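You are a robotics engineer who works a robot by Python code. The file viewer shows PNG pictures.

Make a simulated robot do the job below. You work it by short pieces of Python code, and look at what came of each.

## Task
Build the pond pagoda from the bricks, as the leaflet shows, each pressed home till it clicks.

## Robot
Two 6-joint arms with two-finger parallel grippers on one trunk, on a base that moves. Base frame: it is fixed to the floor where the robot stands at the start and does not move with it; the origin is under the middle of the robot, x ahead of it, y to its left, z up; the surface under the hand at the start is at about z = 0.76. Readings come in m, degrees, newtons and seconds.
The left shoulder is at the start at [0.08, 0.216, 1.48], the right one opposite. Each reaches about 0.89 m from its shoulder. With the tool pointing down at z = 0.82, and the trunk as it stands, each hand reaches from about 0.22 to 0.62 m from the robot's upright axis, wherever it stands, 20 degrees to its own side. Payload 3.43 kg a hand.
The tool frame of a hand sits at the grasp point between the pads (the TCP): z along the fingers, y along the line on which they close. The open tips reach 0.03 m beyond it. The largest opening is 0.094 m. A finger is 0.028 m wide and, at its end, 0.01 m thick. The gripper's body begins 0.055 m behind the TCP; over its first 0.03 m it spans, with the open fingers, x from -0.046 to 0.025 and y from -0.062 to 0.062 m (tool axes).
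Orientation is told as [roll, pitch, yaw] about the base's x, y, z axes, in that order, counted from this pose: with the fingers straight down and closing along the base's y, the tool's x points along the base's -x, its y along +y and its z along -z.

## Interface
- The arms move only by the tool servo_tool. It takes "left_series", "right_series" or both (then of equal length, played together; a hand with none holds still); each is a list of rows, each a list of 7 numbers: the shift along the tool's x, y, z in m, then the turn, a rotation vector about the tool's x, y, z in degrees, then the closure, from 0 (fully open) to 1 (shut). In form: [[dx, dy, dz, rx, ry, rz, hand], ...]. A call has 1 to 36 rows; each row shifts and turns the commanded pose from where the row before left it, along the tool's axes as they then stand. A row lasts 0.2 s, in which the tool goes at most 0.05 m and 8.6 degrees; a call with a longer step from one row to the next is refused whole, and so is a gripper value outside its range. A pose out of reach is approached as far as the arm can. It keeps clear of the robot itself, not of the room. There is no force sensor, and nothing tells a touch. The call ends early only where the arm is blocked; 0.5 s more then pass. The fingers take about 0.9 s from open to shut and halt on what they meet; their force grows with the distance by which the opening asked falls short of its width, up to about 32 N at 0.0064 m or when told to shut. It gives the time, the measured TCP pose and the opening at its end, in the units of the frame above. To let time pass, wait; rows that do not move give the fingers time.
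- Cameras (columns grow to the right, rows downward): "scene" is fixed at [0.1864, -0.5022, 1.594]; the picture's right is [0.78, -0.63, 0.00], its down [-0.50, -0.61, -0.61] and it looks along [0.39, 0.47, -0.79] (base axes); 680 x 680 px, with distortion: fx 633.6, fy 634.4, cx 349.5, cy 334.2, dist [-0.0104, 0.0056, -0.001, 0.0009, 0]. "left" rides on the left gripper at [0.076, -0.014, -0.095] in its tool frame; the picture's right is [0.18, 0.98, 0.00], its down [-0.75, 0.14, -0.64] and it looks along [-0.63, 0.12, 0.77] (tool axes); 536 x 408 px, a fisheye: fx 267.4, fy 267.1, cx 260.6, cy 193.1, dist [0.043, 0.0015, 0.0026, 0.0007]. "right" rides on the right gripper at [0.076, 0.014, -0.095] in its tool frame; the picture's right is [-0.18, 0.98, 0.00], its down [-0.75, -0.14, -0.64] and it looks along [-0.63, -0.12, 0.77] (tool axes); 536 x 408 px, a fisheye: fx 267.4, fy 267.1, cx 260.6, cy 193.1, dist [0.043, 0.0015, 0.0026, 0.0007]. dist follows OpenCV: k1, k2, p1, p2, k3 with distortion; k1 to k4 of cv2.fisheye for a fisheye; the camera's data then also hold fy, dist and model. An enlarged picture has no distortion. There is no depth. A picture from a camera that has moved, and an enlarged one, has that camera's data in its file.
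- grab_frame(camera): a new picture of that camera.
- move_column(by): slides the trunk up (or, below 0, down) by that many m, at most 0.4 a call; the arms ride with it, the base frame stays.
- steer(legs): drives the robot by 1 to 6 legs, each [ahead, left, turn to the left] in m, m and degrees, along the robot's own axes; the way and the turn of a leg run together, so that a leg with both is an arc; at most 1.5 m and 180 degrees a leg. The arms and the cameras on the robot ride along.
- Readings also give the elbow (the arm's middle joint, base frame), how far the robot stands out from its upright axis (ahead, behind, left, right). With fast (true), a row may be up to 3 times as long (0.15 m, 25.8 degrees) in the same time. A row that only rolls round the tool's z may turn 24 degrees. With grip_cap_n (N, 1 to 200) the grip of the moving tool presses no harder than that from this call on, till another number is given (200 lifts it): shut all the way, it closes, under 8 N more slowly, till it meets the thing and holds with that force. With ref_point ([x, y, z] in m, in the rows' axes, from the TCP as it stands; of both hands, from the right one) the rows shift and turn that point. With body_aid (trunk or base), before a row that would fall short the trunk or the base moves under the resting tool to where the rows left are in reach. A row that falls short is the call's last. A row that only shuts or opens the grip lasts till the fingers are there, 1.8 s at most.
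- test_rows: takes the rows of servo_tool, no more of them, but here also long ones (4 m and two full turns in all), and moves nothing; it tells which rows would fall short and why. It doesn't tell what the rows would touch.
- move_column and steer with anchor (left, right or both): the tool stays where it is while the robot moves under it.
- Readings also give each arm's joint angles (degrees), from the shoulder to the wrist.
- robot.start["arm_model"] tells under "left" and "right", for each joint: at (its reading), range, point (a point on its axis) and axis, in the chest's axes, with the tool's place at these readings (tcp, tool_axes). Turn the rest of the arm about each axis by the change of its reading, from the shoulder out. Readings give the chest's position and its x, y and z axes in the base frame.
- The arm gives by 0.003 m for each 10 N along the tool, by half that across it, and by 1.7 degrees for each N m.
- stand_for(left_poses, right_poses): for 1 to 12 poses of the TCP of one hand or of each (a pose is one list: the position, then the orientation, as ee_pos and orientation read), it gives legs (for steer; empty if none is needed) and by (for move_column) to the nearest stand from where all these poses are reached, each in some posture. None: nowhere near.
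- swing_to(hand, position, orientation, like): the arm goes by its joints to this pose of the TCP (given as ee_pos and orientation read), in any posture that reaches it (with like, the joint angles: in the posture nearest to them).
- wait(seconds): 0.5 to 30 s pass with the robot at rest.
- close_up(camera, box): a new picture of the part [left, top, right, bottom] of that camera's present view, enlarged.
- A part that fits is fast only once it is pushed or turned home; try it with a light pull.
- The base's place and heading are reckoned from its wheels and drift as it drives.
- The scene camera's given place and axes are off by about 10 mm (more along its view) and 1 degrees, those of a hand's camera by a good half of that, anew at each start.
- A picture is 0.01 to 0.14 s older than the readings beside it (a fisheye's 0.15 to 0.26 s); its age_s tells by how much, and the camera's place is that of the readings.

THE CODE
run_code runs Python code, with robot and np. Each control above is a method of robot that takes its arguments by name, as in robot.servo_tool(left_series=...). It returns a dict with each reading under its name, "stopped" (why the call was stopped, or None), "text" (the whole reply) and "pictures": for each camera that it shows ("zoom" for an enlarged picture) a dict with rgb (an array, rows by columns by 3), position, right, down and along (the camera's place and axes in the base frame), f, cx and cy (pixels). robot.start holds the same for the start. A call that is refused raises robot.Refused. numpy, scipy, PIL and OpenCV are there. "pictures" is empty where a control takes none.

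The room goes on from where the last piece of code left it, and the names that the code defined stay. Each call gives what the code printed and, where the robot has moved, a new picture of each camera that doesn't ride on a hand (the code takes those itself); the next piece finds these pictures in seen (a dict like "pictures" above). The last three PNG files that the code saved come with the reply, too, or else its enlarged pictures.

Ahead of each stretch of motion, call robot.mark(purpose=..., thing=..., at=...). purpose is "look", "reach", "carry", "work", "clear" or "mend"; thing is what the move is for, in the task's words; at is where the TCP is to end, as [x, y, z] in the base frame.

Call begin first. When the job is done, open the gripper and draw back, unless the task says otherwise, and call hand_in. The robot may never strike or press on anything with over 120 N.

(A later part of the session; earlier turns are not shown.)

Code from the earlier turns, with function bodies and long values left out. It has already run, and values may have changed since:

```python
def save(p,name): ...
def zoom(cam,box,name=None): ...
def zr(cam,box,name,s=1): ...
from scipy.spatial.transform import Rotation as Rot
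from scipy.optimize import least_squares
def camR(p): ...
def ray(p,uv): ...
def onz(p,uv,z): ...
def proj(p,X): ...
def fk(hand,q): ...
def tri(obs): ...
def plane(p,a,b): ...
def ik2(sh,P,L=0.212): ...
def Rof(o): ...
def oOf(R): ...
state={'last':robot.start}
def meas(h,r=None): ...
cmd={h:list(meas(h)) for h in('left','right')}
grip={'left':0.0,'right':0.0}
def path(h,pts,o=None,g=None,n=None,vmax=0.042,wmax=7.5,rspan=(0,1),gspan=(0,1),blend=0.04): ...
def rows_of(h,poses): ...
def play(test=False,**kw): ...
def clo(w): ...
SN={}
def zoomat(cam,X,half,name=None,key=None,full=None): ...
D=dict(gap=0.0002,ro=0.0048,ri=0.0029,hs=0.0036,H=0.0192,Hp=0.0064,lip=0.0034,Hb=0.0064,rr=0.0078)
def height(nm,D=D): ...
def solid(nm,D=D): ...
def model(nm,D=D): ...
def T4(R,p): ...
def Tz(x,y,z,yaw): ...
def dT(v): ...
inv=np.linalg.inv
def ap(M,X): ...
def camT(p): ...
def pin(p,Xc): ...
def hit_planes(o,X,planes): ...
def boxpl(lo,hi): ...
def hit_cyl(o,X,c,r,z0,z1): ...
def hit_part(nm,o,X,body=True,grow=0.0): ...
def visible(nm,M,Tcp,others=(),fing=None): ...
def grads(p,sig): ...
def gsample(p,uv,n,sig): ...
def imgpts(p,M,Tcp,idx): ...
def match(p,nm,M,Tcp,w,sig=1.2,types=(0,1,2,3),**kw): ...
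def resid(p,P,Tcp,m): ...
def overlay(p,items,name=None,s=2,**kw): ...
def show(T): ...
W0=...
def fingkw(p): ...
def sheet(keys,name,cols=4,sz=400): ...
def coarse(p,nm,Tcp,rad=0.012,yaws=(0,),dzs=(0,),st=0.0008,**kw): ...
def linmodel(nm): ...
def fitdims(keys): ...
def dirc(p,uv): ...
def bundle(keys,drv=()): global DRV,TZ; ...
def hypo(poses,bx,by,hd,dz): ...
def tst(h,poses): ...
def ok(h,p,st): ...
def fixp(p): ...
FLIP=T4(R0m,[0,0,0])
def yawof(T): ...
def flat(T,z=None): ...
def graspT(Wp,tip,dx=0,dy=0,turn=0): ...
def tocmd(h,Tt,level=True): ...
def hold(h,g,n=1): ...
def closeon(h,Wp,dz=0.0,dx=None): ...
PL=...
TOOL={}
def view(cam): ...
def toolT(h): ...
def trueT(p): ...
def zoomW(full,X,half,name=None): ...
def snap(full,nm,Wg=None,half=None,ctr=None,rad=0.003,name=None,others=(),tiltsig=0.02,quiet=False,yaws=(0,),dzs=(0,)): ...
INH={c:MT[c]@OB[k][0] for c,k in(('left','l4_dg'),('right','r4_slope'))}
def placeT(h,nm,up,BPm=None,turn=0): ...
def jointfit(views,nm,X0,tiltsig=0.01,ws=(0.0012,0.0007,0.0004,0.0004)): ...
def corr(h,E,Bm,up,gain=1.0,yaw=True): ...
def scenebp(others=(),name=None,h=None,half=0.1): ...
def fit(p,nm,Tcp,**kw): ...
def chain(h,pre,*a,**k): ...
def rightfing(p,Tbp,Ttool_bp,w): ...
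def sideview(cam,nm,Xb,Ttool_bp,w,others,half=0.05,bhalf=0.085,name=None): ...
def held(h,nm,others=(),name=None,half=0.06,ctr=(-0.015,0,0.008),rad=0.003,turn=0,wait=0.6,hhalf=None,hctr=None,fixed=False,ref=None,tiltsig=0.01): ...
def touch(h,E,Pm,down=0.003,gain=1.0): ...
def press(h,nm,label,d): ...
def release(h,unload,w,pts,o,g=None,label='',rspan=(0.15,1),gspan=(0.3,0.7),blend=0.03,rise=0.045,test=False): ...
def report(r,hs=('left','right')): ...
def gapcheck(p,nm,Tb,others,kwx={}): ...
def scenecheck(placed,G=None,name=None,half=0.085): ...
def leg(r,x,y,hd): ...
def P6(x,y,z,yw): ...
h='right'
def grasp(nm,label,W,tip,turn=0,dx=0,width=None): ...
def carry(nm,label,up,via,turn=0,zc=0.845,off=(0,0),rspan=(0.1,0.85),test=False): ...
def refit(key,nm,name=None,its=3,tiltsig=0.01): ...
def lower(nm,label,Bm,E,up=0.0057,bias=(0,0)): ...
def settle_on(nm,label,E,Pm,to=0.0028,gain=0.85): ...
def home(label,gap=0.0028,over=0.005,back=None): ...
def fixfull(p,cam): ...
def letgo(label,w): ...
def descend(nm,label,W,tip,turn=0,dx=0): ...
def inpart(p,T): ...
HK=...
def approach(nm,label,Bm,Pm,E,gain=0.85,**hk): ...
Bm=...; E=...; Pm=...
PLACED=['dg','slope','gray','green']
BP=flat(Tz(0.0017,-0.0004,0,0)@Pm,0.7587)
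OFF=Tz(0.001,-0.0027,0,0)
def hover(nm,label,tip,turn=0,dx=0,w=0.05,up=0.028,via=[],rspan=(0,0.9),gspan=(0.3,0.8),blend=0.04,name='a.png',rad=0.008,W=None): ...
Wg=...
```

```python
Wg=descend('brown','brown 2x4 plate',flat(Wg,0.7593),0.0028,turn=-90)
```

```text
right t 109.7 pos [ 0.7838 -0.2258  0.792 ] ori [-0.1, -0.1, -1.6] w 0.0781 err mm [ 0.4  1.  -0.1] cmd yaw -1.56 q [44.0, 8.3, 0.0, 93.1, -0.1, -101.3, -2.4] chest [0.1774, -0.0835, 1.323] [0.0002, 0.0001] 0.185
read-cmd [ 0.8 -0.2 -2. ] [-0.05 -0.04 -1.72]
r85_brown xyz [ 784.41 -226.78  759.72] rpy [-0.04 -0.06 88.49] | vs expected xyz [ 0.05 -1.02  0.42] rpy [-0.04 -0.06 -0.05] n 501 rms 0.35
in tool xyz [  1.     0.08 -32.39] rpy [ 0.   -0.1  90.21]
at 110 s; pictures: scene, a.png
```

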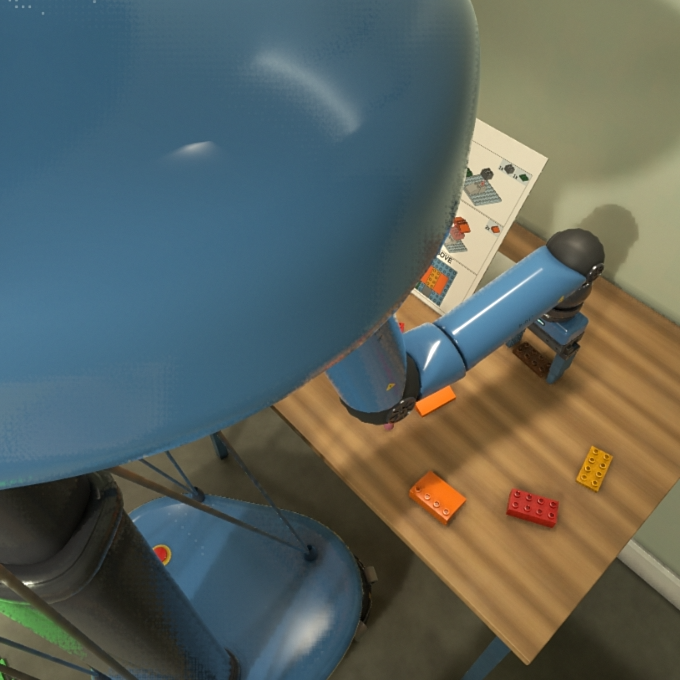

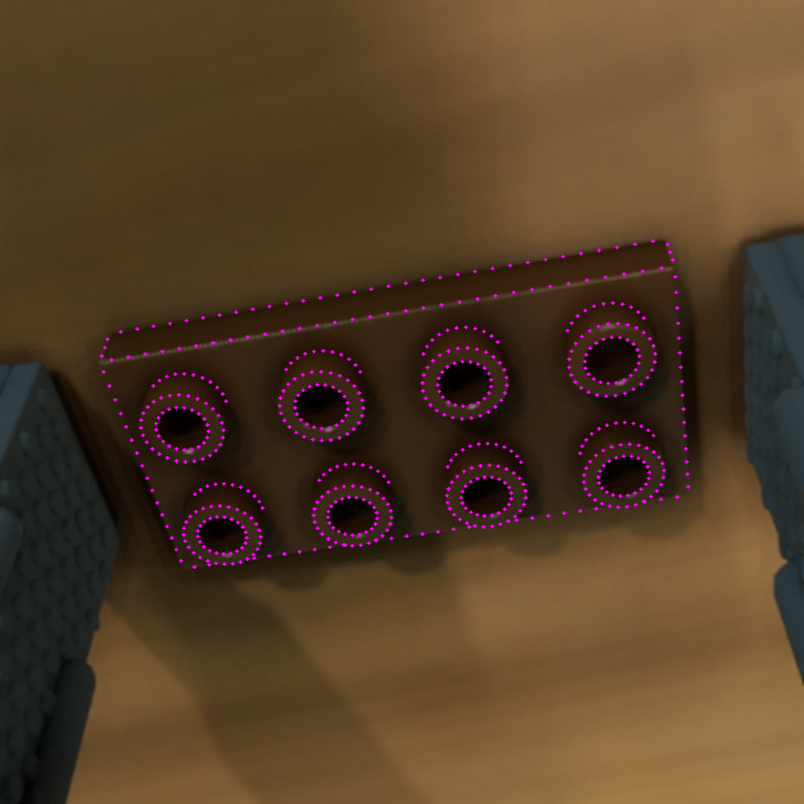

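```python
def shut(label,width,W=None):
    robot.mark(purpose='reach',thing=label,at=[float(x) for x in cmd[h][0]]); r=play(right=hold(h,1.0))
    if W is not None: q=FLIP@inv(TOOL[h])@W; q[1,3]=0; INH[h]=FLIP@q
    return (not r['stopped']) and abs(r[h+'_gripper_width']-width)<0.003
def carry2(nm,label,up,via,zc,turn=0,off=(0,0),rspan=(0.1,0.85),blend=0.03):
    Tt=placeT(h,nm,up,turn=turn); pR=Tt[:3,3]+BP[:3,:3]@[*off,0]
    ps=path(h,via+[[pR[0],pR[1],zc],pR],Tt[:3,:3],rspan=rspan,blend=blend)
    t=robot.test_rows(right_series=rows_of(h,ps))['text']
    if 'every row' not in t: print(len(ps),t); return False
    robot.mark(purpose='carry',thing=label,at=[float(x) for x in pR]); r=play(right=ps); return not r['stopped']
if shut('brown 2x4 plate',0.0625,Wg):
    p0=cmd[h][0]
    if carry2('brown','brown 2x4 plate',0.010,[p0+[0,0,0.035],[0.66,-0.16,0.838],[0.57,0.09,0.854]],0.856):
        HK=dict(others=PLACED,name='h',ctr=(-0.01,0,0.008),half=0.08)
        Bm,Pm,E=held(h,'brown',rad=0.005,wait=0.8,**HK)
```

```text
right t 111.4 pos [ 0.7841 -0.2256  0.7923] ori [-0.1, -0.1, -1.6] w 0.0632 err mm [0.7 1.2 0.2] cmd yaw -1.56 q [43.9, 8.4, 0.0, 93.1, -0.1, -101.4, -2.4] chest [0.1774, -0.0835, 1.323] [0.0002, 0.0001] 0.185
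right t 115.1 pos [0.5445 0.176  0.8475] ori [0.0, 0.1, 3.9] w 0.0632 err mm [ 0.8 -0.5  1.6] cmd yaw 3.91 q [-25.9, 9.9, 0.0, 101.2, 0.0, -111.2, 61.8] chest [0.1774, -0.0835, 1.323] [0.0002, 0.0001] 0.185
t 115.9 w 0.0632 read-cmd [ 0.5 -1.5  0.8] [-0.04  0.07  3.91]
in hand xyz [  1.18  -0.06 -32.65] rpy [-0.13 -0.04 90.26] n 457 rms 0.47
r87_bp xyz [542.13 178.01 757.43] rpy [ 0.11 -0.02  3.61] | vs expected xyz [-2.04  0.12 -0.44] rpy [ 0.11 -0.02 -0.51] n 854 rms 0.35
brown vs seat xyz [-1.58 -2.61 11.  ] rpy [-0.04  0.11  0.56]
at 116 s; pictures: scene, h1.png, h2.png
```

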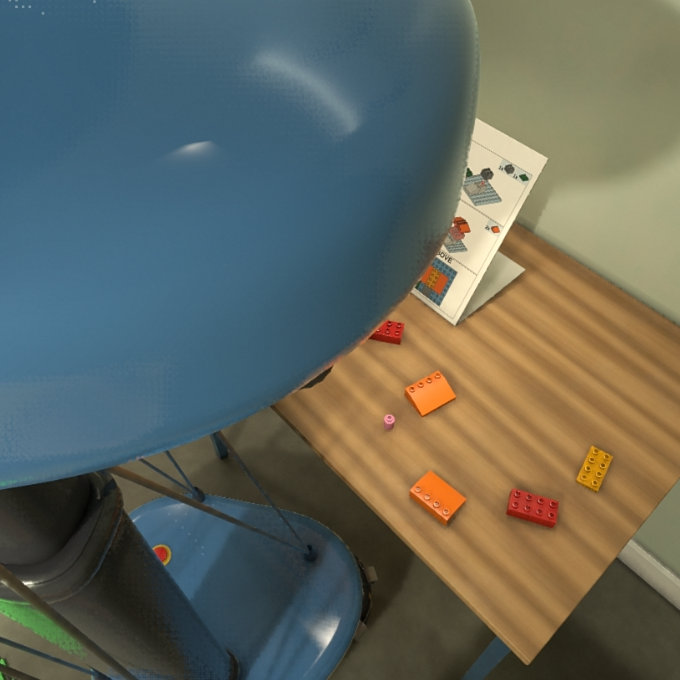

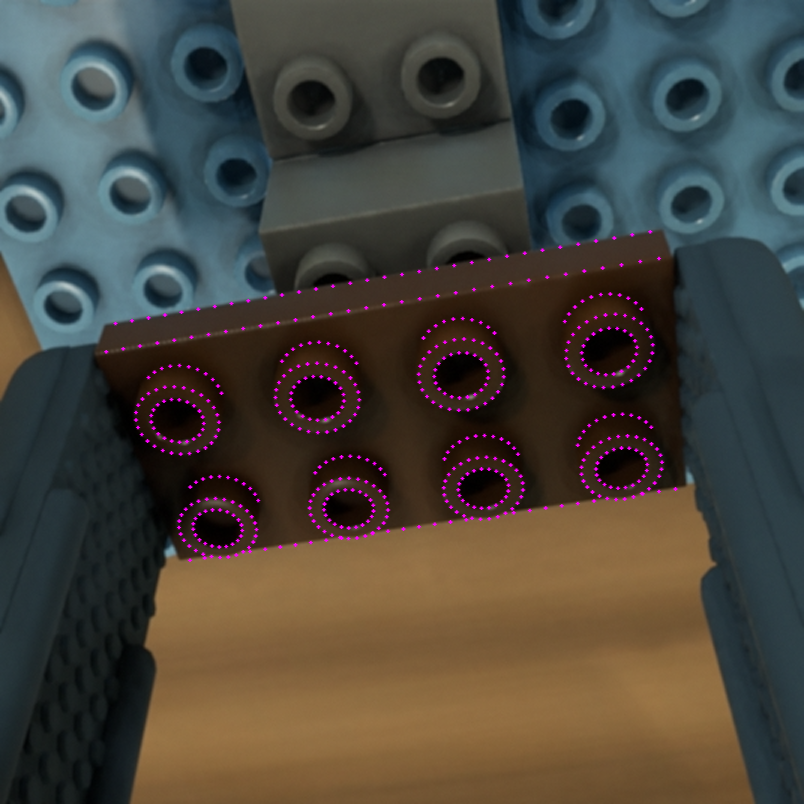

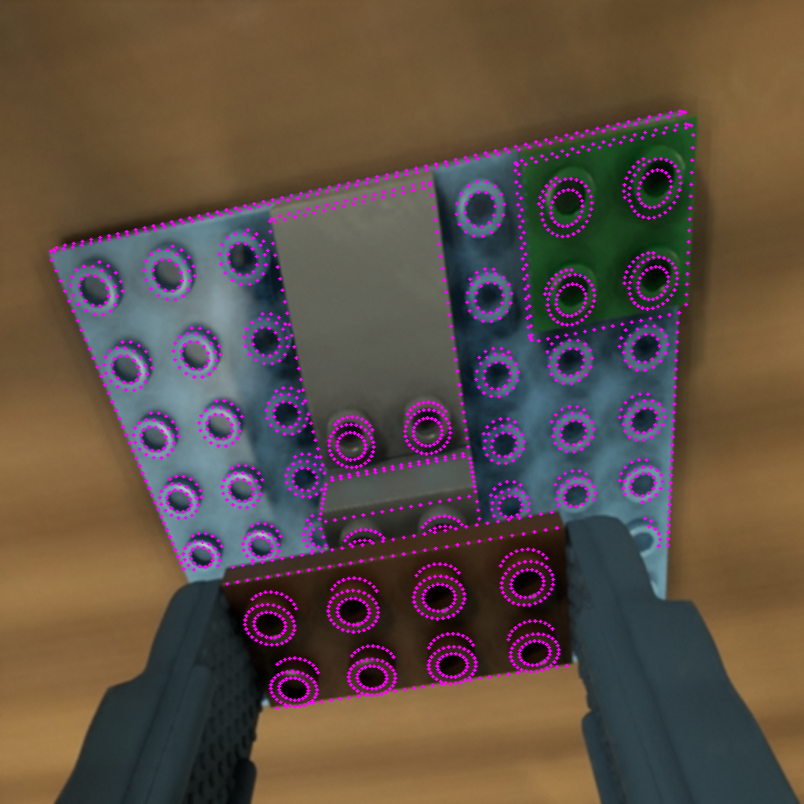

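```python
def groupfit(p,Tb,names,heldp=None,fing=None,ws=(0.0008,0.0005,0.0004)):
    PLx=dict(PL,bp=np.eye(4)); al=['bp']+list(names); Ms={n:model(n) for n in al}; C=T4(np.eye(3),[0,0,0.02])
    for w in ws:
        ms={}
        for n in al:
            oth=[(o,Tb@PLx[o]) for o in al if o!=n and o!='bp']+([heldp] if heldp else [])
            ms[n]=match(p,n,Ms[n],Tb@PLx[n],max(2.0,w*p['f']/(Tb@PLx[n])[2,3]),types=(0,2,3),others=oth,fing=fing)
        f=lambda v:np.concatenate([resid(p,Ms[n][0],Tb@C@dT(v)@inv(C)@PLx[n],ms[n]) for n in al])
        s=least_squares(f,np.zeros(6),loss='cauchy',f_scale=0.7,x_scale=[1e-3]*3+[0.02]*3); Tb=Tb@C@dT(s.x)@inv(C)
    return Tb,{n:(len(ms[n]['idx']),round(float(1.48*np.median(np.abs(resid(p,Ms[n][0],Tb@PLx[n],ms[n])))),2)) for n in al if len(ms[n]['idx'])>5}
_held=held
def held(h,nm,others=(),name=None,turn=0,**k):
    Bm,Pm,E=_held(h,nm,others=others,name=name,turn=turn,**k); p=SN[state['key']]; Ci=inv(p['T'])
    Tb,info=groupfit(p,Ci@Pm,others,(nm,Ci@Bm),p['kw']['fing']); Pm=p['T']@Tb; E=inv(Pm@PL[nm]@Tz(0,0,0,turn))@Bm; state['seat']=Pm@PL[nm]@Tz(0,0,0,turn)
    print('  group',info); print('  =>',nm,'vs seat',show(E),'| bp',show(Pm))
    if name: overlay(p,[('bp',Tb),(nm,Ci@Bm)]+[(n,Tb@PL[n]) for n in others],name+'2.png',s=1.5,fing=p['kw']['fing'])
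    return Bm,Pm,E
def settle_on(nm,label,E,Pm,to=0.0028,gain=0.85):
    ps=touch(h,E,state['seat'],down=E[2,3]-to,gain=gain); robot.mark(purpose='work',thing=label,at=[float(x) for x in ps[-1][0]]); r=play(right=ps); return not r['stopped']
INH[h]=inv(TOOL[h])@Bm; BP=flat(Tz(0.0007,-0.001,0,0)@Pm,0.7587); HK['fixed']=True
Bm,Pm,E=held(h,'brown',wait=0,**HK)
Bm,Pm,E=approach('brown','brown 2x4 plate',Bm,Pm,E,**HK)
```

```text
t 115.9 w 0.0632 read-cmd [ 0.5 -1.5  0.8] [-0.04  0.07  3.91]
in hand xyz [  1.18  -0.06 -32.65] rpy [-0.14 -0.05 90.26] n 458 rms 0.49
r89_bp xyz [542.13 178.02 757.41] rpy [ 0.13 -0.02  3.62] | vs expected xyz [-0.23 -0.46 -0.46] rpy [ 0.13 -0.02  0.01] n 865 rms 0.34
brown vs seat xyz [-1.57 -2.6  11.02] rpy [-0.04  0.13  0.55]
  group {'bp': (768, 0.44), 'slope': (158, 0.66), 'gray': (72, 0.92), 'green': (265, 0.5)}
  => brown vs seat xyz [-1.64 -2.42 10.93] rpy [-0.32  0.08  0.6 ] | bp xyz [542.04 178.03 757.51] rpy [0.08 0.26 3.57]
right t 116.5 pos [0.5436 0.1784 0.8407] ori [-0.1, 0.1, 3.4] w 0.0632 err mm [2.1 0.6 0. ] cmd yaw 3.31 q [-26.2, 9.9, 0.0, 100.2, 0.0, -110.2, 62.6] chest [0.1773, -0.0833, 1.323] [0.0001, 0.0002] 0.185
t 117.1 w 0.0632 read-cmd [ 2.1 -0.3 -0.7] [-0.03 -0.02  3.44]
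in hand xyz [  1.19  -0.06 -32.67] rpy [-0.12 -0.06 90.26] n 456 rms 0.46
r91_bp xyz [542.01 177.29 758.28] rpy [ 0.06 -0.17  3.61] | vs expected xyz [ 1.3  -0.06 -1.14] rpy [ 0.06 -0.17  0.01] n 823 rms 0.32
brown vs seat xyz [ 0.47 -0.89  4.92] rpy [0.02 0.05 0.09]
  group {'bp': (791, 0.43), 'slope': (165, 0.81), 'gray': (34, 1.5), 'green': (265, 0.51)}
  => brown vs seat xyz [ 0.42 -0.85  4.79] rpy [-0.08  0.02  0.12] | bp xyz [541.97 177.31 758.41] rpy [ 0.02 -0.07  3.58]
right t 118.2 pos [0.5424 0.1766 0.8407] ori [0.0, 0.0, 3.4] w 0.0632 err mm [ 1.6 -0.8  2. ] cmd yaw 3.31 q [-26.2, 9.7, 0.0, 100.1, 0.0, -109.8, 62.6] chest [0.1771, -0.0836, 1.3231] [-0.0001, 0.0] 0.185
t 118.8 w 0.0632 read-cmd [ 1.5 -0.9 -1. ] [-0.06  0.14  3.43]
in hand xyz [  1.17  -0.06 -32.64] rpy [-0.13 -0.04 90.25] n 455 rms 0.44
r93_bp xyz [541.56 177.28 758.09] rpy [0.04 0.01 3.62] | vs expected xyz [ 0.14 -0.68 -1.64] rpy [0.04 0.01 0.01] n 875 rms 0.33
brown vs seat xyz [ 0.06 -0.37  3.12] rpy [-0.    0.06  0.08]
  group {'bp': (799, 0.44), 'slope': (155, 0.76), 'gray': (34, 1.07), 'green': (263, 0.51)}
  => brown vs seat xyz [ 0.   -0.33  3.  ] rpy [-0.09 -0.    0.12] | bp xyz [541.54 177.29 758.2 ] rpy [-0.02  0.09  3.57]
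at 119 s; pictures: scene, h1.png, h2.png
```

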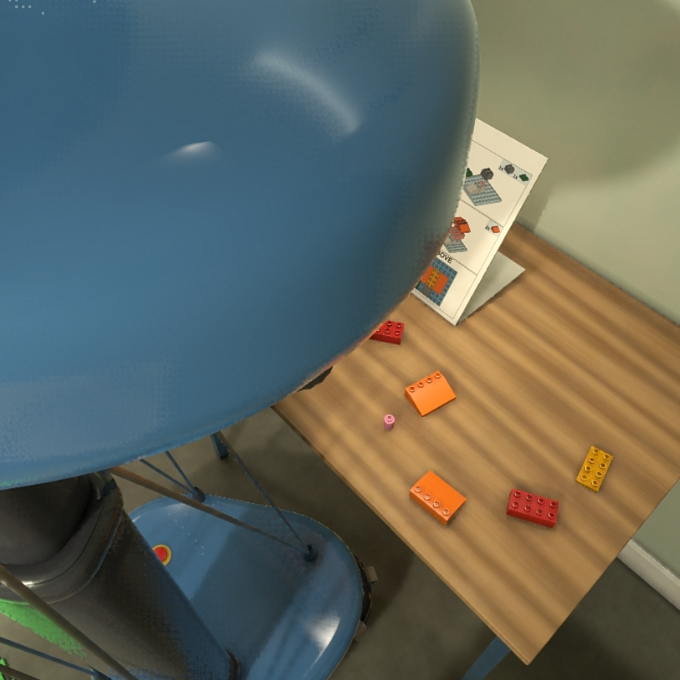

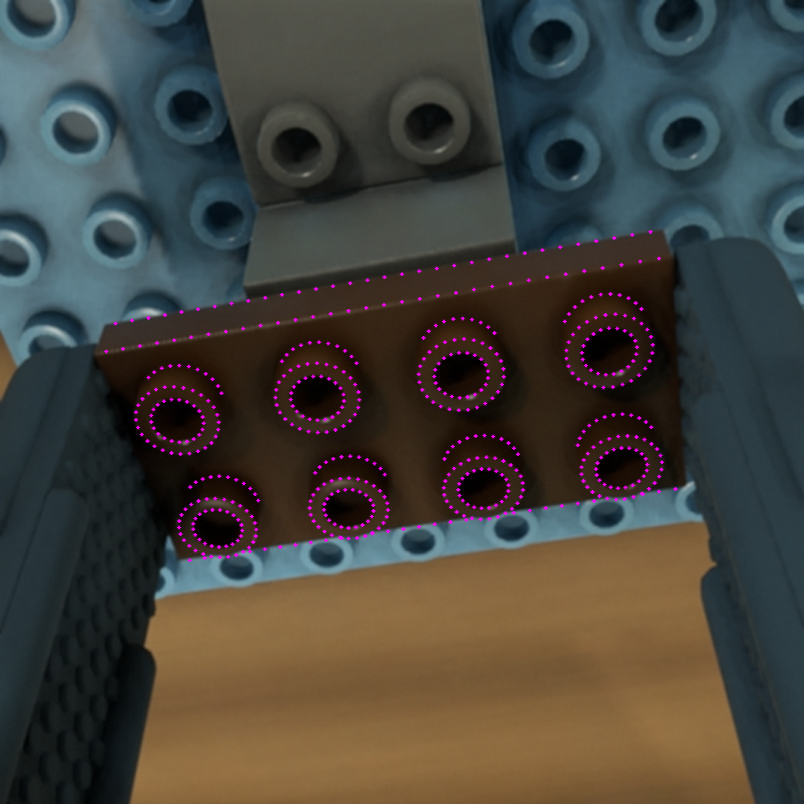

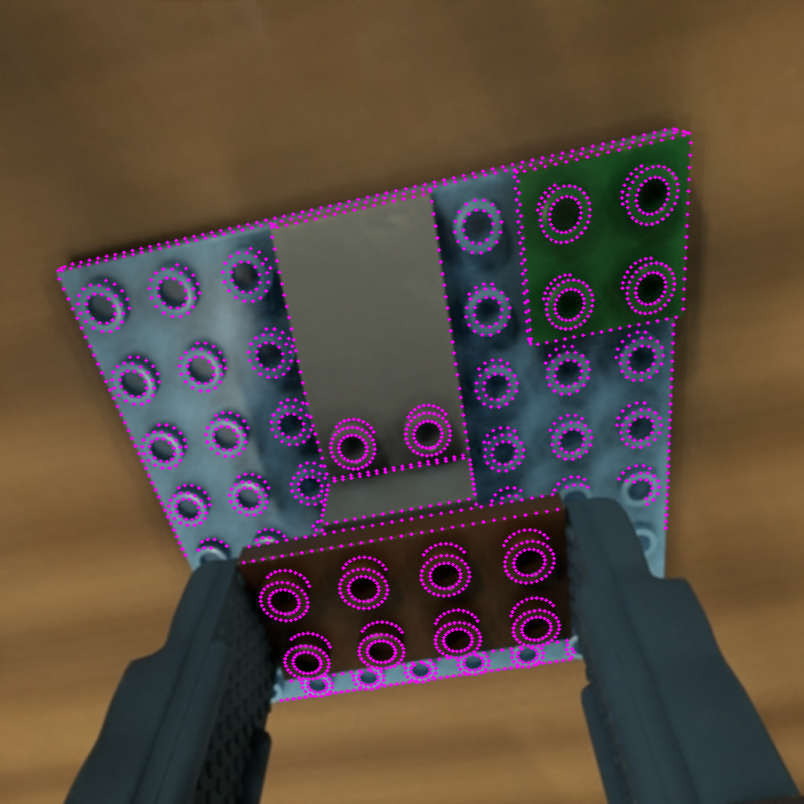

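```python
if home('brown 2x4 plate',gap=0.003):
    Bm,Pm,E=held(h,'brown',**HK); print(state['last']['chest axes'])
```

```text
right t 120.5 pos [0.5428 0.1774 0.8366] ori [0.0, -0.1, 3.4] w 0.0632 err mm [2.  0.  0.9] cmd yaw 3.31 q [-26.3, 9.6, 0.0, 99.7, -0.1, -109.3, 62.7] chest [0.1771, -0.0835, 1.3228] [0.0, 0.0] 0.185
t 121.1 w 0.0632 read-cmd [ 2.1 -0.3  0.6] [-0.07 -0.05  3.38]
in hand xyz [  1.18  -0.06 -32.64] rpy [-0.16 -0.06 90.27] n 454 rms 0.42
r95_bp xyz [541.68 177.23 758.38] rpy [ 0.05 -0.06  3.57] | vs expected xyz [ 0.9  -0.14  0.31] rpy [ 0.05 -0.06 -0.03] n 851 rms 0.32
brown vs seat xyz [ 0.12 -0.42 -0.17] rpy [-0.12  0.08  0.07]
  group {'bp': (806, 0.46), 'slope': (157, 0.76), 'gray': (32, 1.37), 'green': (257, 0.5)}
  => brown vs seat xyz [ 0.05 -0.39 -0.3 ] rpy [-0.2   0.01  0.11] | bp xyz [541.65 177.25 758.51] rpy [-0.02  0.01  3.54]
[[0.7681, 0.6403, -0.0001], [-0.6403, 0.7681, -0.0001], [0.0, 0.0001, 1.0]]
at 121 s; pictures: scene, h1.png, h2.png
```

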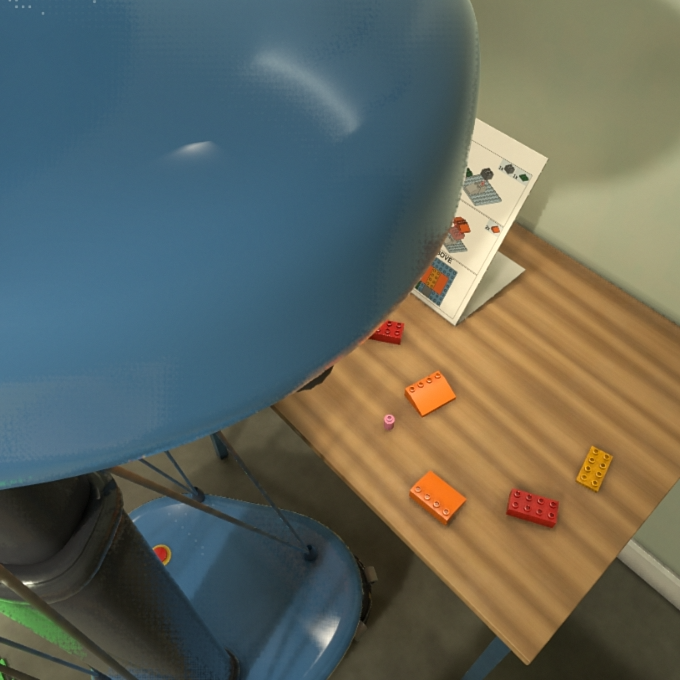

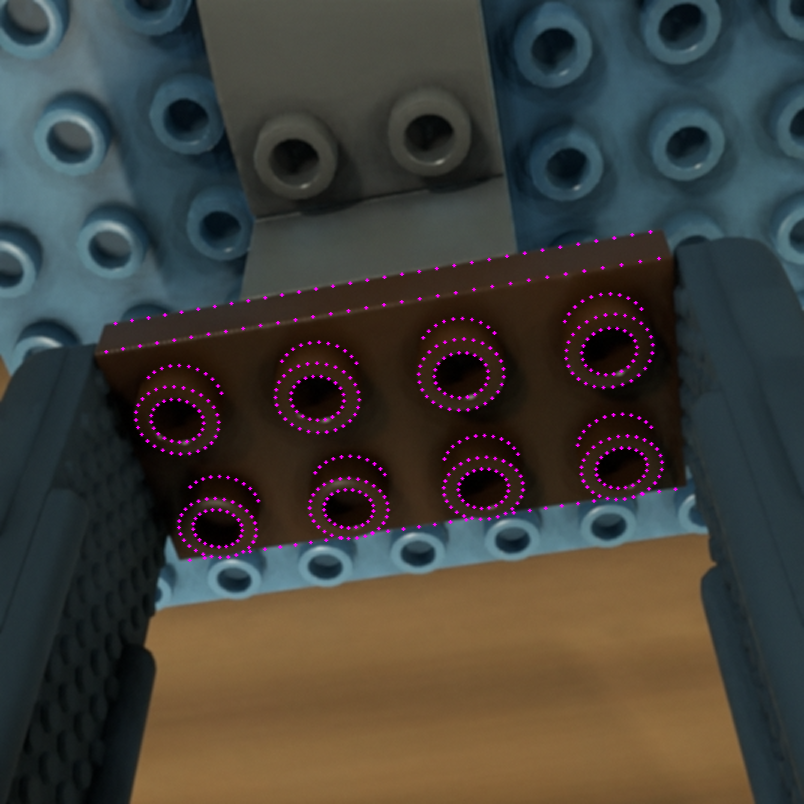

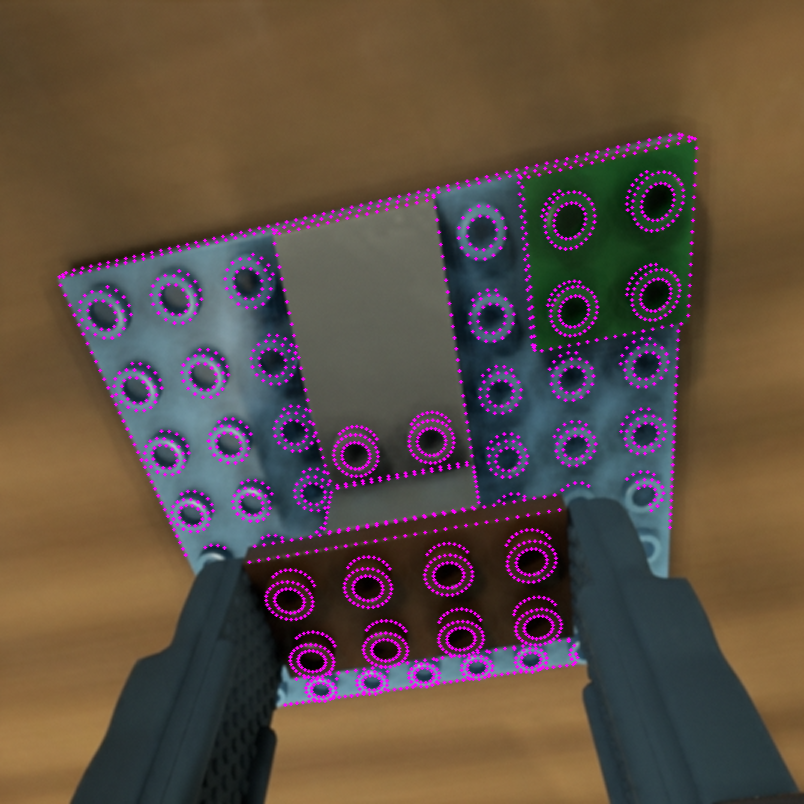

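```python
def hypo2(p,bx,by,hd,dz):
    x0,y0,h0=state['last']['robot x, y, heading']; M=Tz(x0,y0,0,h0)@inv(Tz(bx,by,dz,hd)); q=ap(M,[p[:3]])[0]; return [*map(float,q),0,0,float(p[3]+h0-hd)]
def ok2(p,st):
    q=hypo2(p,*st); x0,y0,h0=state['last']['robot x, y, heading']
    mid=[0.68,-0.1,0.83,0,0,(q[5]+4)/2]
    return 'every row' in tst('right',[mid,q])
N={'pink':[0.524,-0.172,0.795,0],'pinkH':[0.524,-0.172,0.86,0],'oB':[0.498,-0.302,0.79,9],'oBH':[0.498,-0.302,0.85,9],'rB':[0.59,-0.394,0.79,33],'yel':[0.707,-0.41,0.788,108],'corner':[0.483,0.23,0.80,4],'bp92':[0.543,0.177,0.915,94],'mid':[0.53,0.05,0.91,70]}
for st in [(0.03,-0.03,30,0.05),(0.04,0.0,30,0.05),(0.06,0.0,20,0.05),(0.03,-0.05,40,0.05),(0.03,-0.05,40,0.06),(0.05,-0.05,30,0.06)]:
    print(st,'shoulder',(np.array(st[:2])+Rot.from_euler('z',st[2],degrees=True).apply([0.05,-0.216,0])[:2]).round(3),'fail:',[k for k,p in N.items() if not ok2(p,st)])
```

```text
(0.03, -0.03, 30, 0.05) shoulder [ 0.181 -0.192] fail: []
(0.04, 0.0, 30, 0.05) shoulder [ 0.191 -0.162] fail: []
(0.06, 0.0, 20, 0.05) shoulder [ 0.181 -0.186] fail: []
(0.03, -0.05, 40, 0.05) shoulder [ 0.207 -0.183] fail: []
(0.03, -0.05, 40, 0.06) shoulder [ 0.207 -0.183] fail: []
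(0.05, -0.05, 30, 0.06) shoulder [ 0.201 -0.212] fail: []
at 121 s; pictures: scene
```

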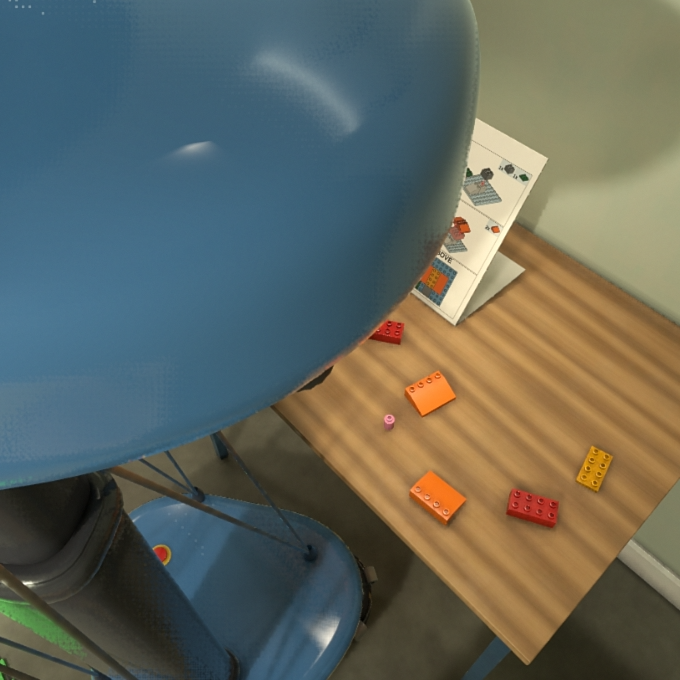

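```python
st=(0.065,0.01,20,0.05); f=[k for k,p in N.items() if not ok2(p,st)]; print(f)
PLACED=['dg','slope','gray','green','brown']
if not f and letgo('brown 2x4 plate',0.075):
    robot.mark(purpose='reach',thing='pink round brick',at=[0.524,-0.17,0.80])
    r=robot.move_column(by=0.05); report(r)
    if not r['stopped']:
        L=leg(r,*st[:3]); print(L); r=robot.steer(legs=[L]); report(r); print(r['robot x, y, heading'])
        r=robot.wait(seconds=0.5); report(r)
        for k in('left','right'): cmd[k]=list(meas(k))
        BPs=scenecheck(PLACED,G=Tz(0.5418,0.1796,0.7587,3.8),name='a.png')
        V=view(h); save(V,'right.png')
```

```text
[]
right t 121.9 pos [0.543  0.1776 0.8363] ori [-0.1, 0.0, 3.4] w 0.075 err mm [2.2 0.2 0.6] cmd yaw 3.31 q [-26.3, 9.6, 0.0, 99.6, -0.1, -109.2, 62.6] chest [0.1773, -0.0833, 1.323] [0.0001, 0.0002] 0.185
left t 123.1 pos [0.2726 0.4886 0.9169] ori [0.0, -0.3, 54.7] w 0.0462 err mm [ 0.   1.3 49.9] cmd yaw 54.7 q [24.3, 8.2, 0.0, 107.1, 0.1, -114.9, -9.4] chest [0.1782, -0.0819, 1.3737] [0.0002, 0.0004] 0.135
right t 123.1 pos [0.5432 0.1775 0.8851] ori [-0.1, 0.0, 3.4] w 0.075 err mm [ 2.4  0.1 49.4] cmd yaw 3.31 q [-26.3, 9.6, 0.0, 99.5, -0.1, -109.1, 62.7] chest [0.1782, -0.0819, 1.3737] [0.0002, 0.0004] 0.135
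[-0.053014261581888655, 0.13401003331676264, -19.799999999999997]
left t 125.2 pos [0.3446 0.5134 0.9172] ori [-0.2, -0.4, 35.0] w 0.0462 err mm [72.  26.1 50.2] cmd yaw 54.7 q [24.3, 8.2, 0.0, 107.1, 0.1, -114.9, -9.4] chest [0.0632, 0.0091, 1.3715] [-0.0008, 0.0011] 0.136
right t 125.2 pos [0.4947 0.1303 0.8867] ori [-0.1, -0.1, -16.3] w 0.075 err mm [-46.1 -47.1  51. ] cmd yaw 3.31 q [-26.4, 9.6, 0.0, 99.6, -0.1, -109.2, 62.8] chest [0.0632, 0.0091, 1.3715] [-0.0008, 0.0011] 0.136
[0.0637, 0.0075, 20.1]
left t 125.7 pos [0.3468 0.5119 0.9171] ori [-0.2, -0.4, 35.0] w 0.0462 err mm [74.2 24.6 50.1] cmd yaw 54.7 q [24.3, 8.2, 0.0, 107.1, 0.1, -114.9, -9.4] chest [0.0633, 0.0082, 1.3732] [-0.0001, 0.0004] 0.136
right t 125.7 pos [0.4953 0.1291 0.8873] ori [-0.1, -0.1, -16.3] w 0.075 err mm [-45.5 -48.3  51.6] cmd yaw 3.31 q [-26.4, 9.6, 0.0, 99.6, -0.1, -109.2, 62.7] chest [0.0633, 0.0082, 1.3732] [-0.0001, 0.0004] 0.136
scene bp xyz [541.58 179.17 758.93] rpy [-0.   -0.01  3.81] 1151 0.24
  dg gap -0.00 mm tilt [-0.16 -0.16] n 16 rms 0.30
  slope gap 0.22 mm tilt [0.66 0.03] n 67 rms 0.32
gray not seen
  green gap -0.30 mm tilt [0.11 4.71] n 20 rms 0.29
  brown gap -0.08 mm tilt [-0.25  0.21] n 291 rms 0.53
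at 126 s; pictures: scene, a.png, right.png
```

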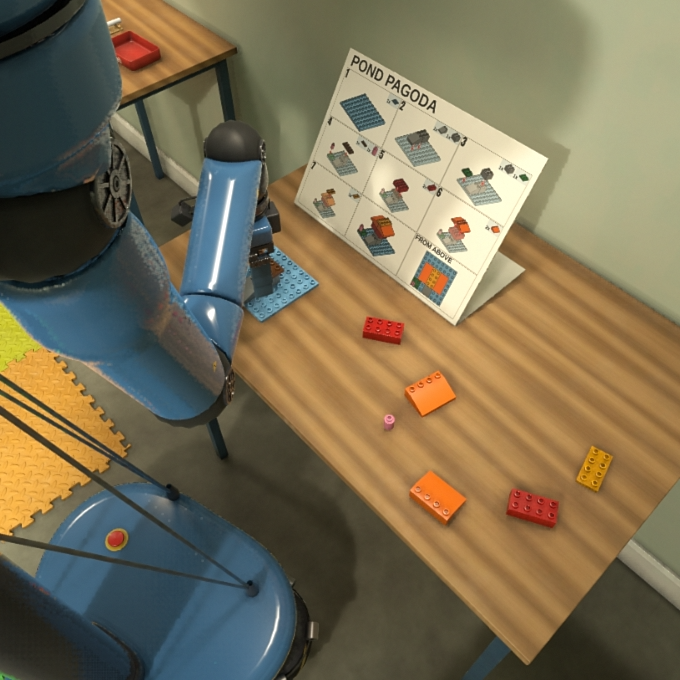

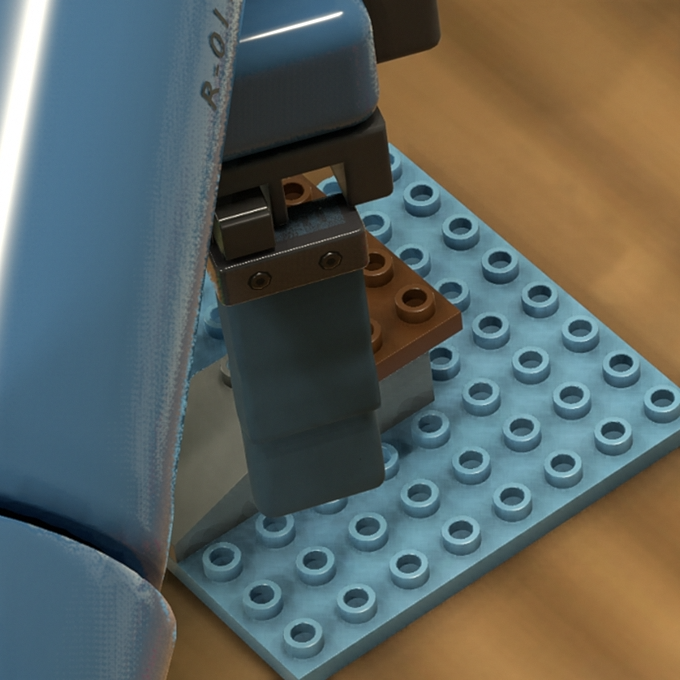

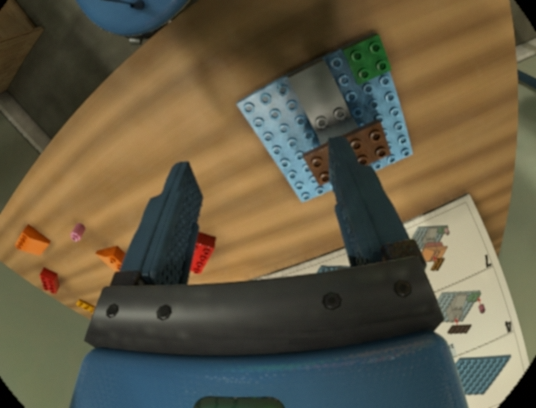

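```python
G=flat(BPs,0.7587); Pm=snap(V,'bp',G,half=0.08,ctr=[0,0,0.008],others=[(n,G@PL[n]) for n in PLACED],rad=0.007,dzs=(-0.002,0,0.002))
p=SN[state['key']]; Tb,info=groupfit(p,inv(p['T'])@Pm,PLACED,None,p['kw']['fing']); Pm=p['T']@Tb; print(info,show(Pm))
for n in PLACED: gapcheck(p,n,Tb,PLACED,dict(fing=p['kw']['fing']))
BP=flat(Pm,0.7587); OFF=BP@inv(G); print(show(OFF))
S=view('scene'); q=zoomW(S,ap(W0['pink'],[[0,0,0.012]])[0],0.07); Ci=inv(q['T']); v=np.zeros(3)
for it in range(4):
    M=model('pink'); T=Ci@W0['pink']@Tz(v[0],v[1],0,0); m=match(q,'pink',M,T,3.0)
    def f(u): return resid(q,model('pink',dict(D,rr=D['rr']+u[2]))[0],Ci@W0['pink']@Tz(u[0],u[1],0,0),m)
    s=least_squares(f,[v[0],v[1],0],loss='cauchy',f_scale=0.7,x_scale=1e-3,diff_step=None); v=s.x; D['rr']+=v[2]
print('rr',D['rr'],v,np.median(np.abs(s.fun))); W0['pink']=W0['pink']@Tz(v[0],v[1],0,0); W0['pink']=Tz(*W0['pink'][:3,3],-5)
overlay(q,[('pink',Ci@W0['pink'])],'b.png',s=1.5)
Wg=hover('pink','pink round brick',0.008,w=0.034,up=0.026,via=[[0.515,-0.12,0.85]],rad=0.005)
```

```text
r96_bp xyz [541.32 180.69 760.65] rpy [0.06 0.08 3.81] | vs expected xyz [-0.16  1.53  1.95] rpy [0.06 0.08 0.  ] n 1135 rms 0.33
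{'bp': (1054, 0.43), 'slope': (173, 0.59), 'gray': (16, 0.93), 'green': (260, 0.35), 'brown': (221, 0.41)} xyz [541.28 180.68 760.69] rpy [0.07 0.06 3.82]
dg not seen
  slope gap -0.07 mm tilt [0.33 0.31] n 190 rms 0.48
  gray gap 1.66 mm tilt [ 0.25 -1.54] n 33 rms 0.68
  green gap -0.00 mm tilt [-0.17  0.08] n 290 rms 0.39
  brown gap -0.09 mm tilt [ 0.23 -0.02] n 243 rms 0.44
xyz [-0.28  1.46  0.  ] rpy [0.   0.   0.01]
rr 0.007718268072095912 [-0.      0.0001 -0.    ] 0.28892829490942484
right t 127.9 pos [ 0.5222 -0.1697  0.8203] ori [0.3, -0.1, -4.9] w 0.0336 err mm [-0.7 -1.6 -2.2] cmd yaw -4.99 q [20.5, -7.7, 0.0, 107.3, 0.3, -99.5, 4.6] chest [0.0643, 0.0069, 1.3728] [0.0002, 0.0] 0.136
read-cmd [-1.4 -0.7 -2.6] [ 0.13 -0.18 -4.89]
r97_pink xyz [ 522.1  -168.19  764.77] rpy [-0.03  0.01 27.53] | vs expected xyz [-0.76 -0.11  6.23] rpy [-0.03  0.01 32.52] n 106 rms 0.32
at 128 s; pictures: scene, b.png, a.png
```

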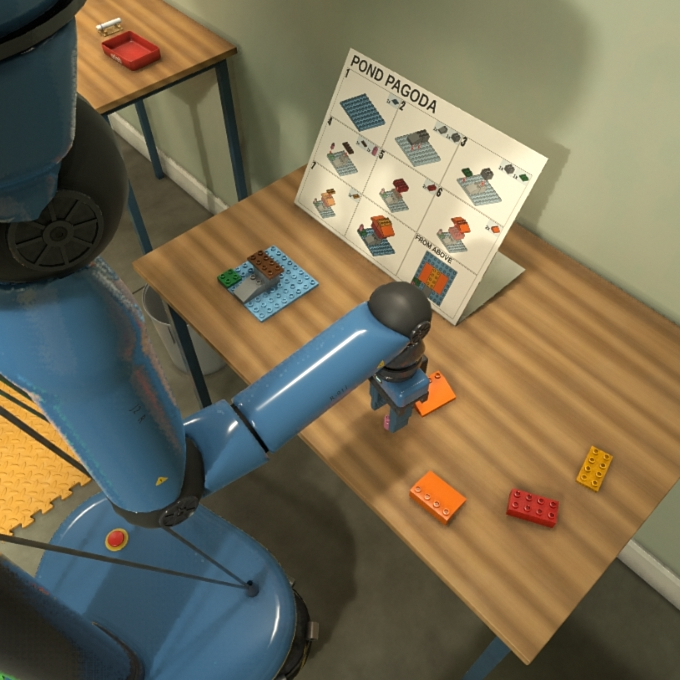

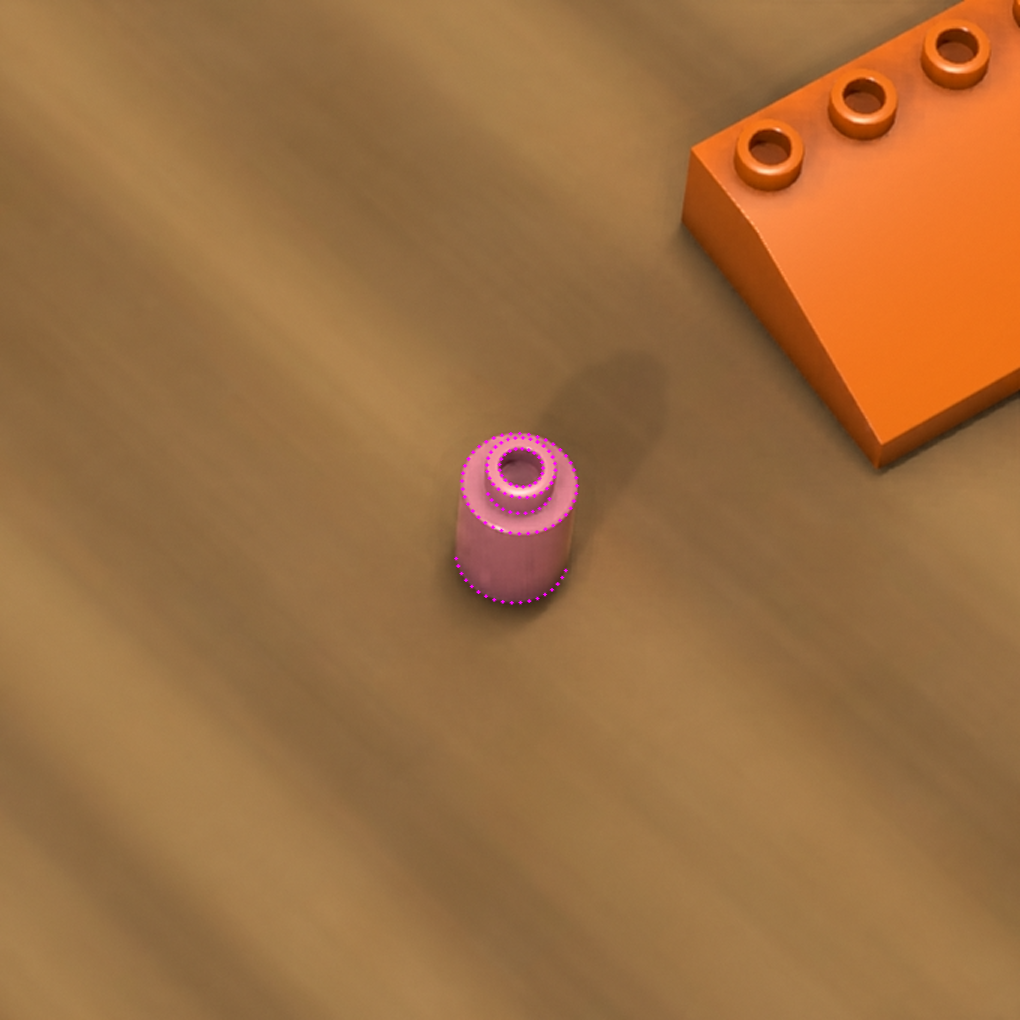

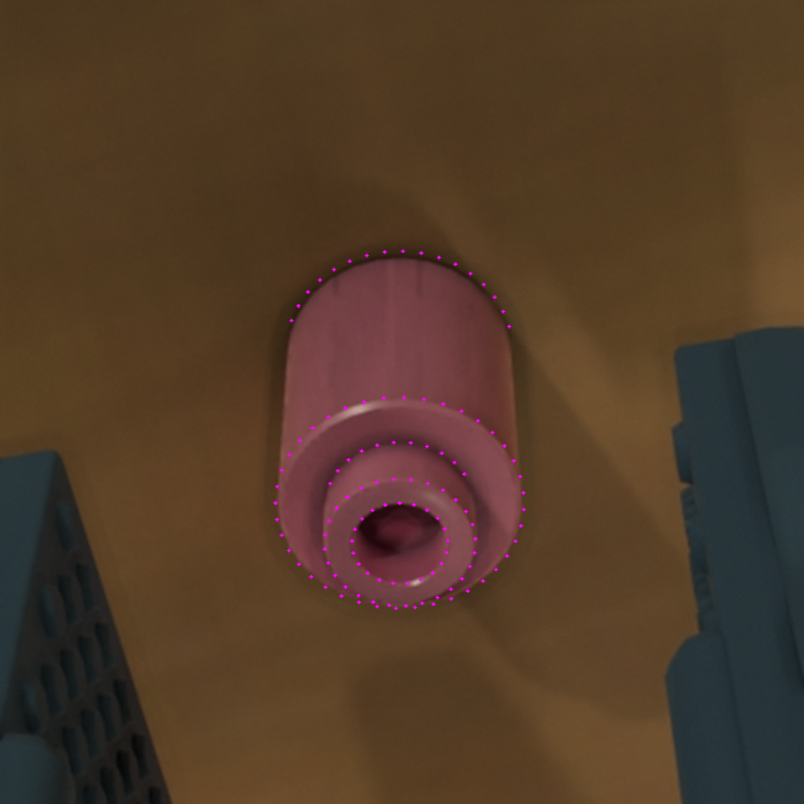

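```python
def fitround(p,T,kw,ws=(0.0012,0.0008,0.0005,0.0004),tilt=False):
    M=model('pink'); n=5 if tilt else 3; ex=lambda v:dT(np.r_[v,np.zeros(6-n)])
    for w in ws:
        m=match(p,'pink',M,T,max(2.0,w*p['f']/T[2,3]),types=(0,1,2,3,4),**kw)
        s=least_squares(lambda v:np.r_[resid(p,M[0],T@ex(v),m),v[3:]/0.02],np.zeros(n),loss='cauchy',f_scale=max(0.7,w*2000),x_scale=[1e-3]*3+[0.02]*(n-3)); T=T@ex(s.x)
    m['rms']=1.48*np.median(np.abs(resid(p,M[0],T,m))); return T,m
_fit2=fit
def fit(p,nm,Tcp,**kw):
    if nm!='pink': return _fit2(p,nm,Tcp,**kw)
    return fitround(p,Tcp,{k:v for k,v in kw.items() if k in('others','fing')})
p=SN[state['key']]; G=OFF@W0['pink']; G[2,3]=0.7611
T=coarse(p,'pink',inv(p['T'])@G,rad=0.004,st=0.0003,**p['kw']); T,m=fit(p,'pink',T,**p['kw']); Wg=p['T']@T; print(show(Wg),m['rms'],len(m['idx']))
overlay(p,[('pink',T)],'a.png',s=1.5)
BPs=scenecheck(PLACED,G=flat(BPs,0.7587),name='b.png')
```

```text
xyz [ 524.34 -168.81  761.25] rpy [-0.    0.   -4.99] 0.5916852445898031 117
scene bp xyz [541.66 179.3  758.82] rpy [ 0.03 -0.    3.82] 1334 0.23
  dg gap 0.24 mm tilt [0.67 0.04] n 32 rms 0.46
  slope gap 0.08 mm tilt [ 0.57 -0.07] n 228 rms 0.36
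  gray gap -0.29 mm tilt [0.04 0.35] n 23 rms 0.50
  green gap 0.14 mm tilt [ 0.11 -0.17] n 273 rms 0.31
  brown gap 0.07 mm tilt [-0.14  0.06] n 529 rms 0.31
at 128 s; pictures: a.png, b.png
```

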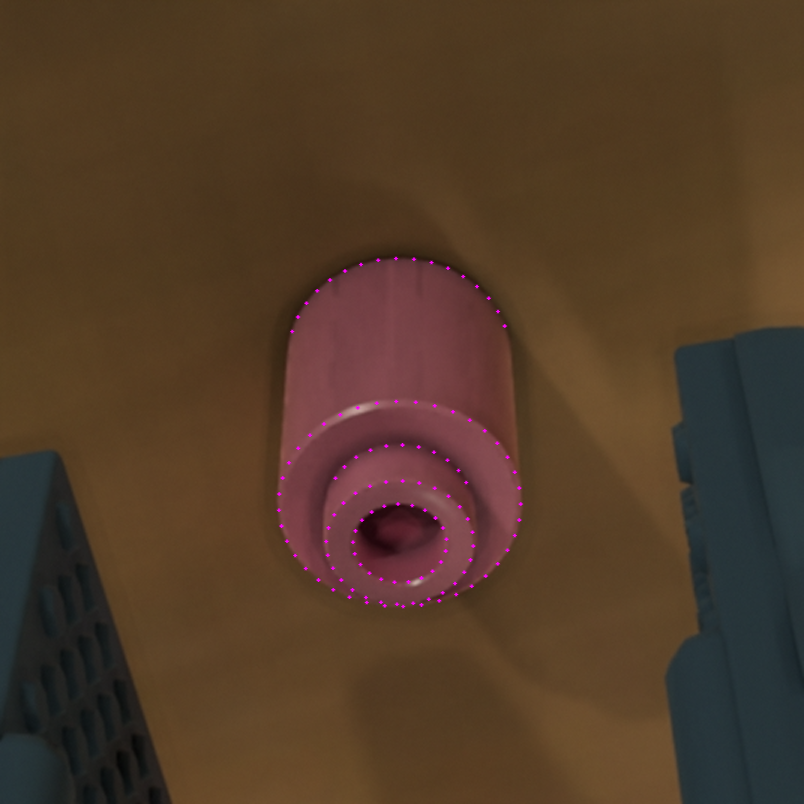

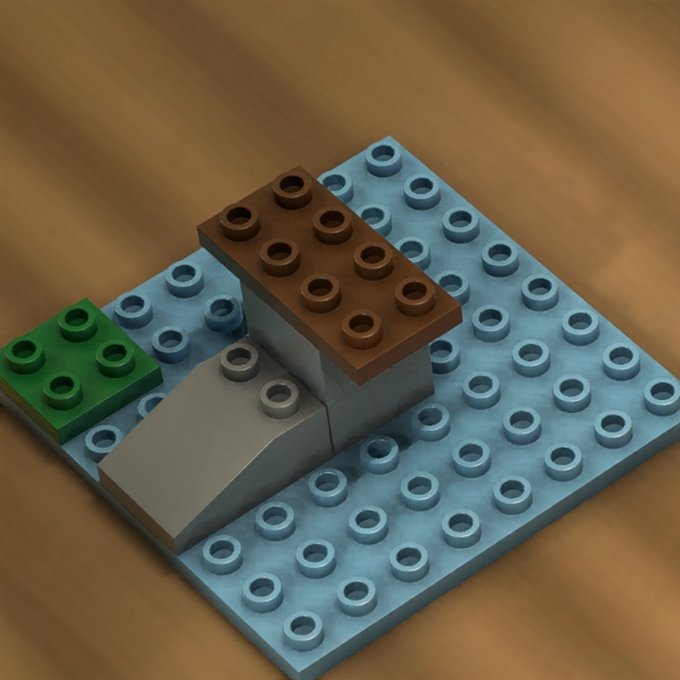

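```python
Wg=flat(Wg,0.7606)
if grasp('pink','pink round brick',Wg,0.009,width=0.0142):
    p0=cmd[h][0]
    if carry2('pink','pink round brick',0.010,[p0+[0,0,0.045],[0.485,0.11,0.85]],0.85):
        HK=dict(others=PLACED,name='h',ctr=(-0.04,0.02,0.008),half=0.07,hhalf=0.024)
        Bm,Pm,E=held(h,'pink',rad=0.005,wait=0.8,**HK)
```

```text
right t 130.1 pos [ 0.5239 -0.1686  0.7987] ori [0.1, -0.2, -5.0] w 0.0143 err mm [-0.4  0.2 -0.9] cmd yaw -5.1 q [20.3, -7.3, 0.0, 103.0, 0.1, -95.5, 4.8] chest [0.0643, 0.0071, 1.3728] [0.0001, 0.0001] 0.136
width 0.0143
right t 133.4 pos [0.4802 0.233  0.8176] ori [0.1, 0.1, 3.9] w 0.0143 err mm [-1.5  0.2 -2.9] cmd yaw 3.82 q [-36.2, 20.5, 0.0, 72.0, 0.0, -92.5, 52.4] chest [0.0641, 0.0068, 1.3728] [0.0, -0.0001] 0.136
t 134.2 w 0.0143 read-cmd [ 0.  -0.3 -3.5] [ 0.06 -0.01  3.96]
in hand xyz [ -1.64  -0.   -38.2 ] rpy [-0.  0. -0.] n 68 rms 0.79
r99_bp xyz [543.59 180.26 760.93] rpy [-0.03 -0.03  3.66] | vs expected xyz [ 2.29 -0.85 -1.27] rpy [-0.03 -0.03 -0.16] n 541 rms 0.39
pink vs seat xyz [-4.06  0.43  8.63] rpy [0.08 0.01 0.3 ]
  group {'bp': (505, 0.58), 'slope': (77, 0.45), 'gray': (9, 0.96), 'green': (9, 0.62), 'brown': (63, 0.59)}
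  => pink vs seat xyz [-4.05  0.38  8.66] rpy [ 0.14 -0.03  0.33] | bp xyz [543.55 180.26 760.92] rpy [-0.08  0.01  3.64]
at 134 s; pictures: scene, h1.png, h2.png
```

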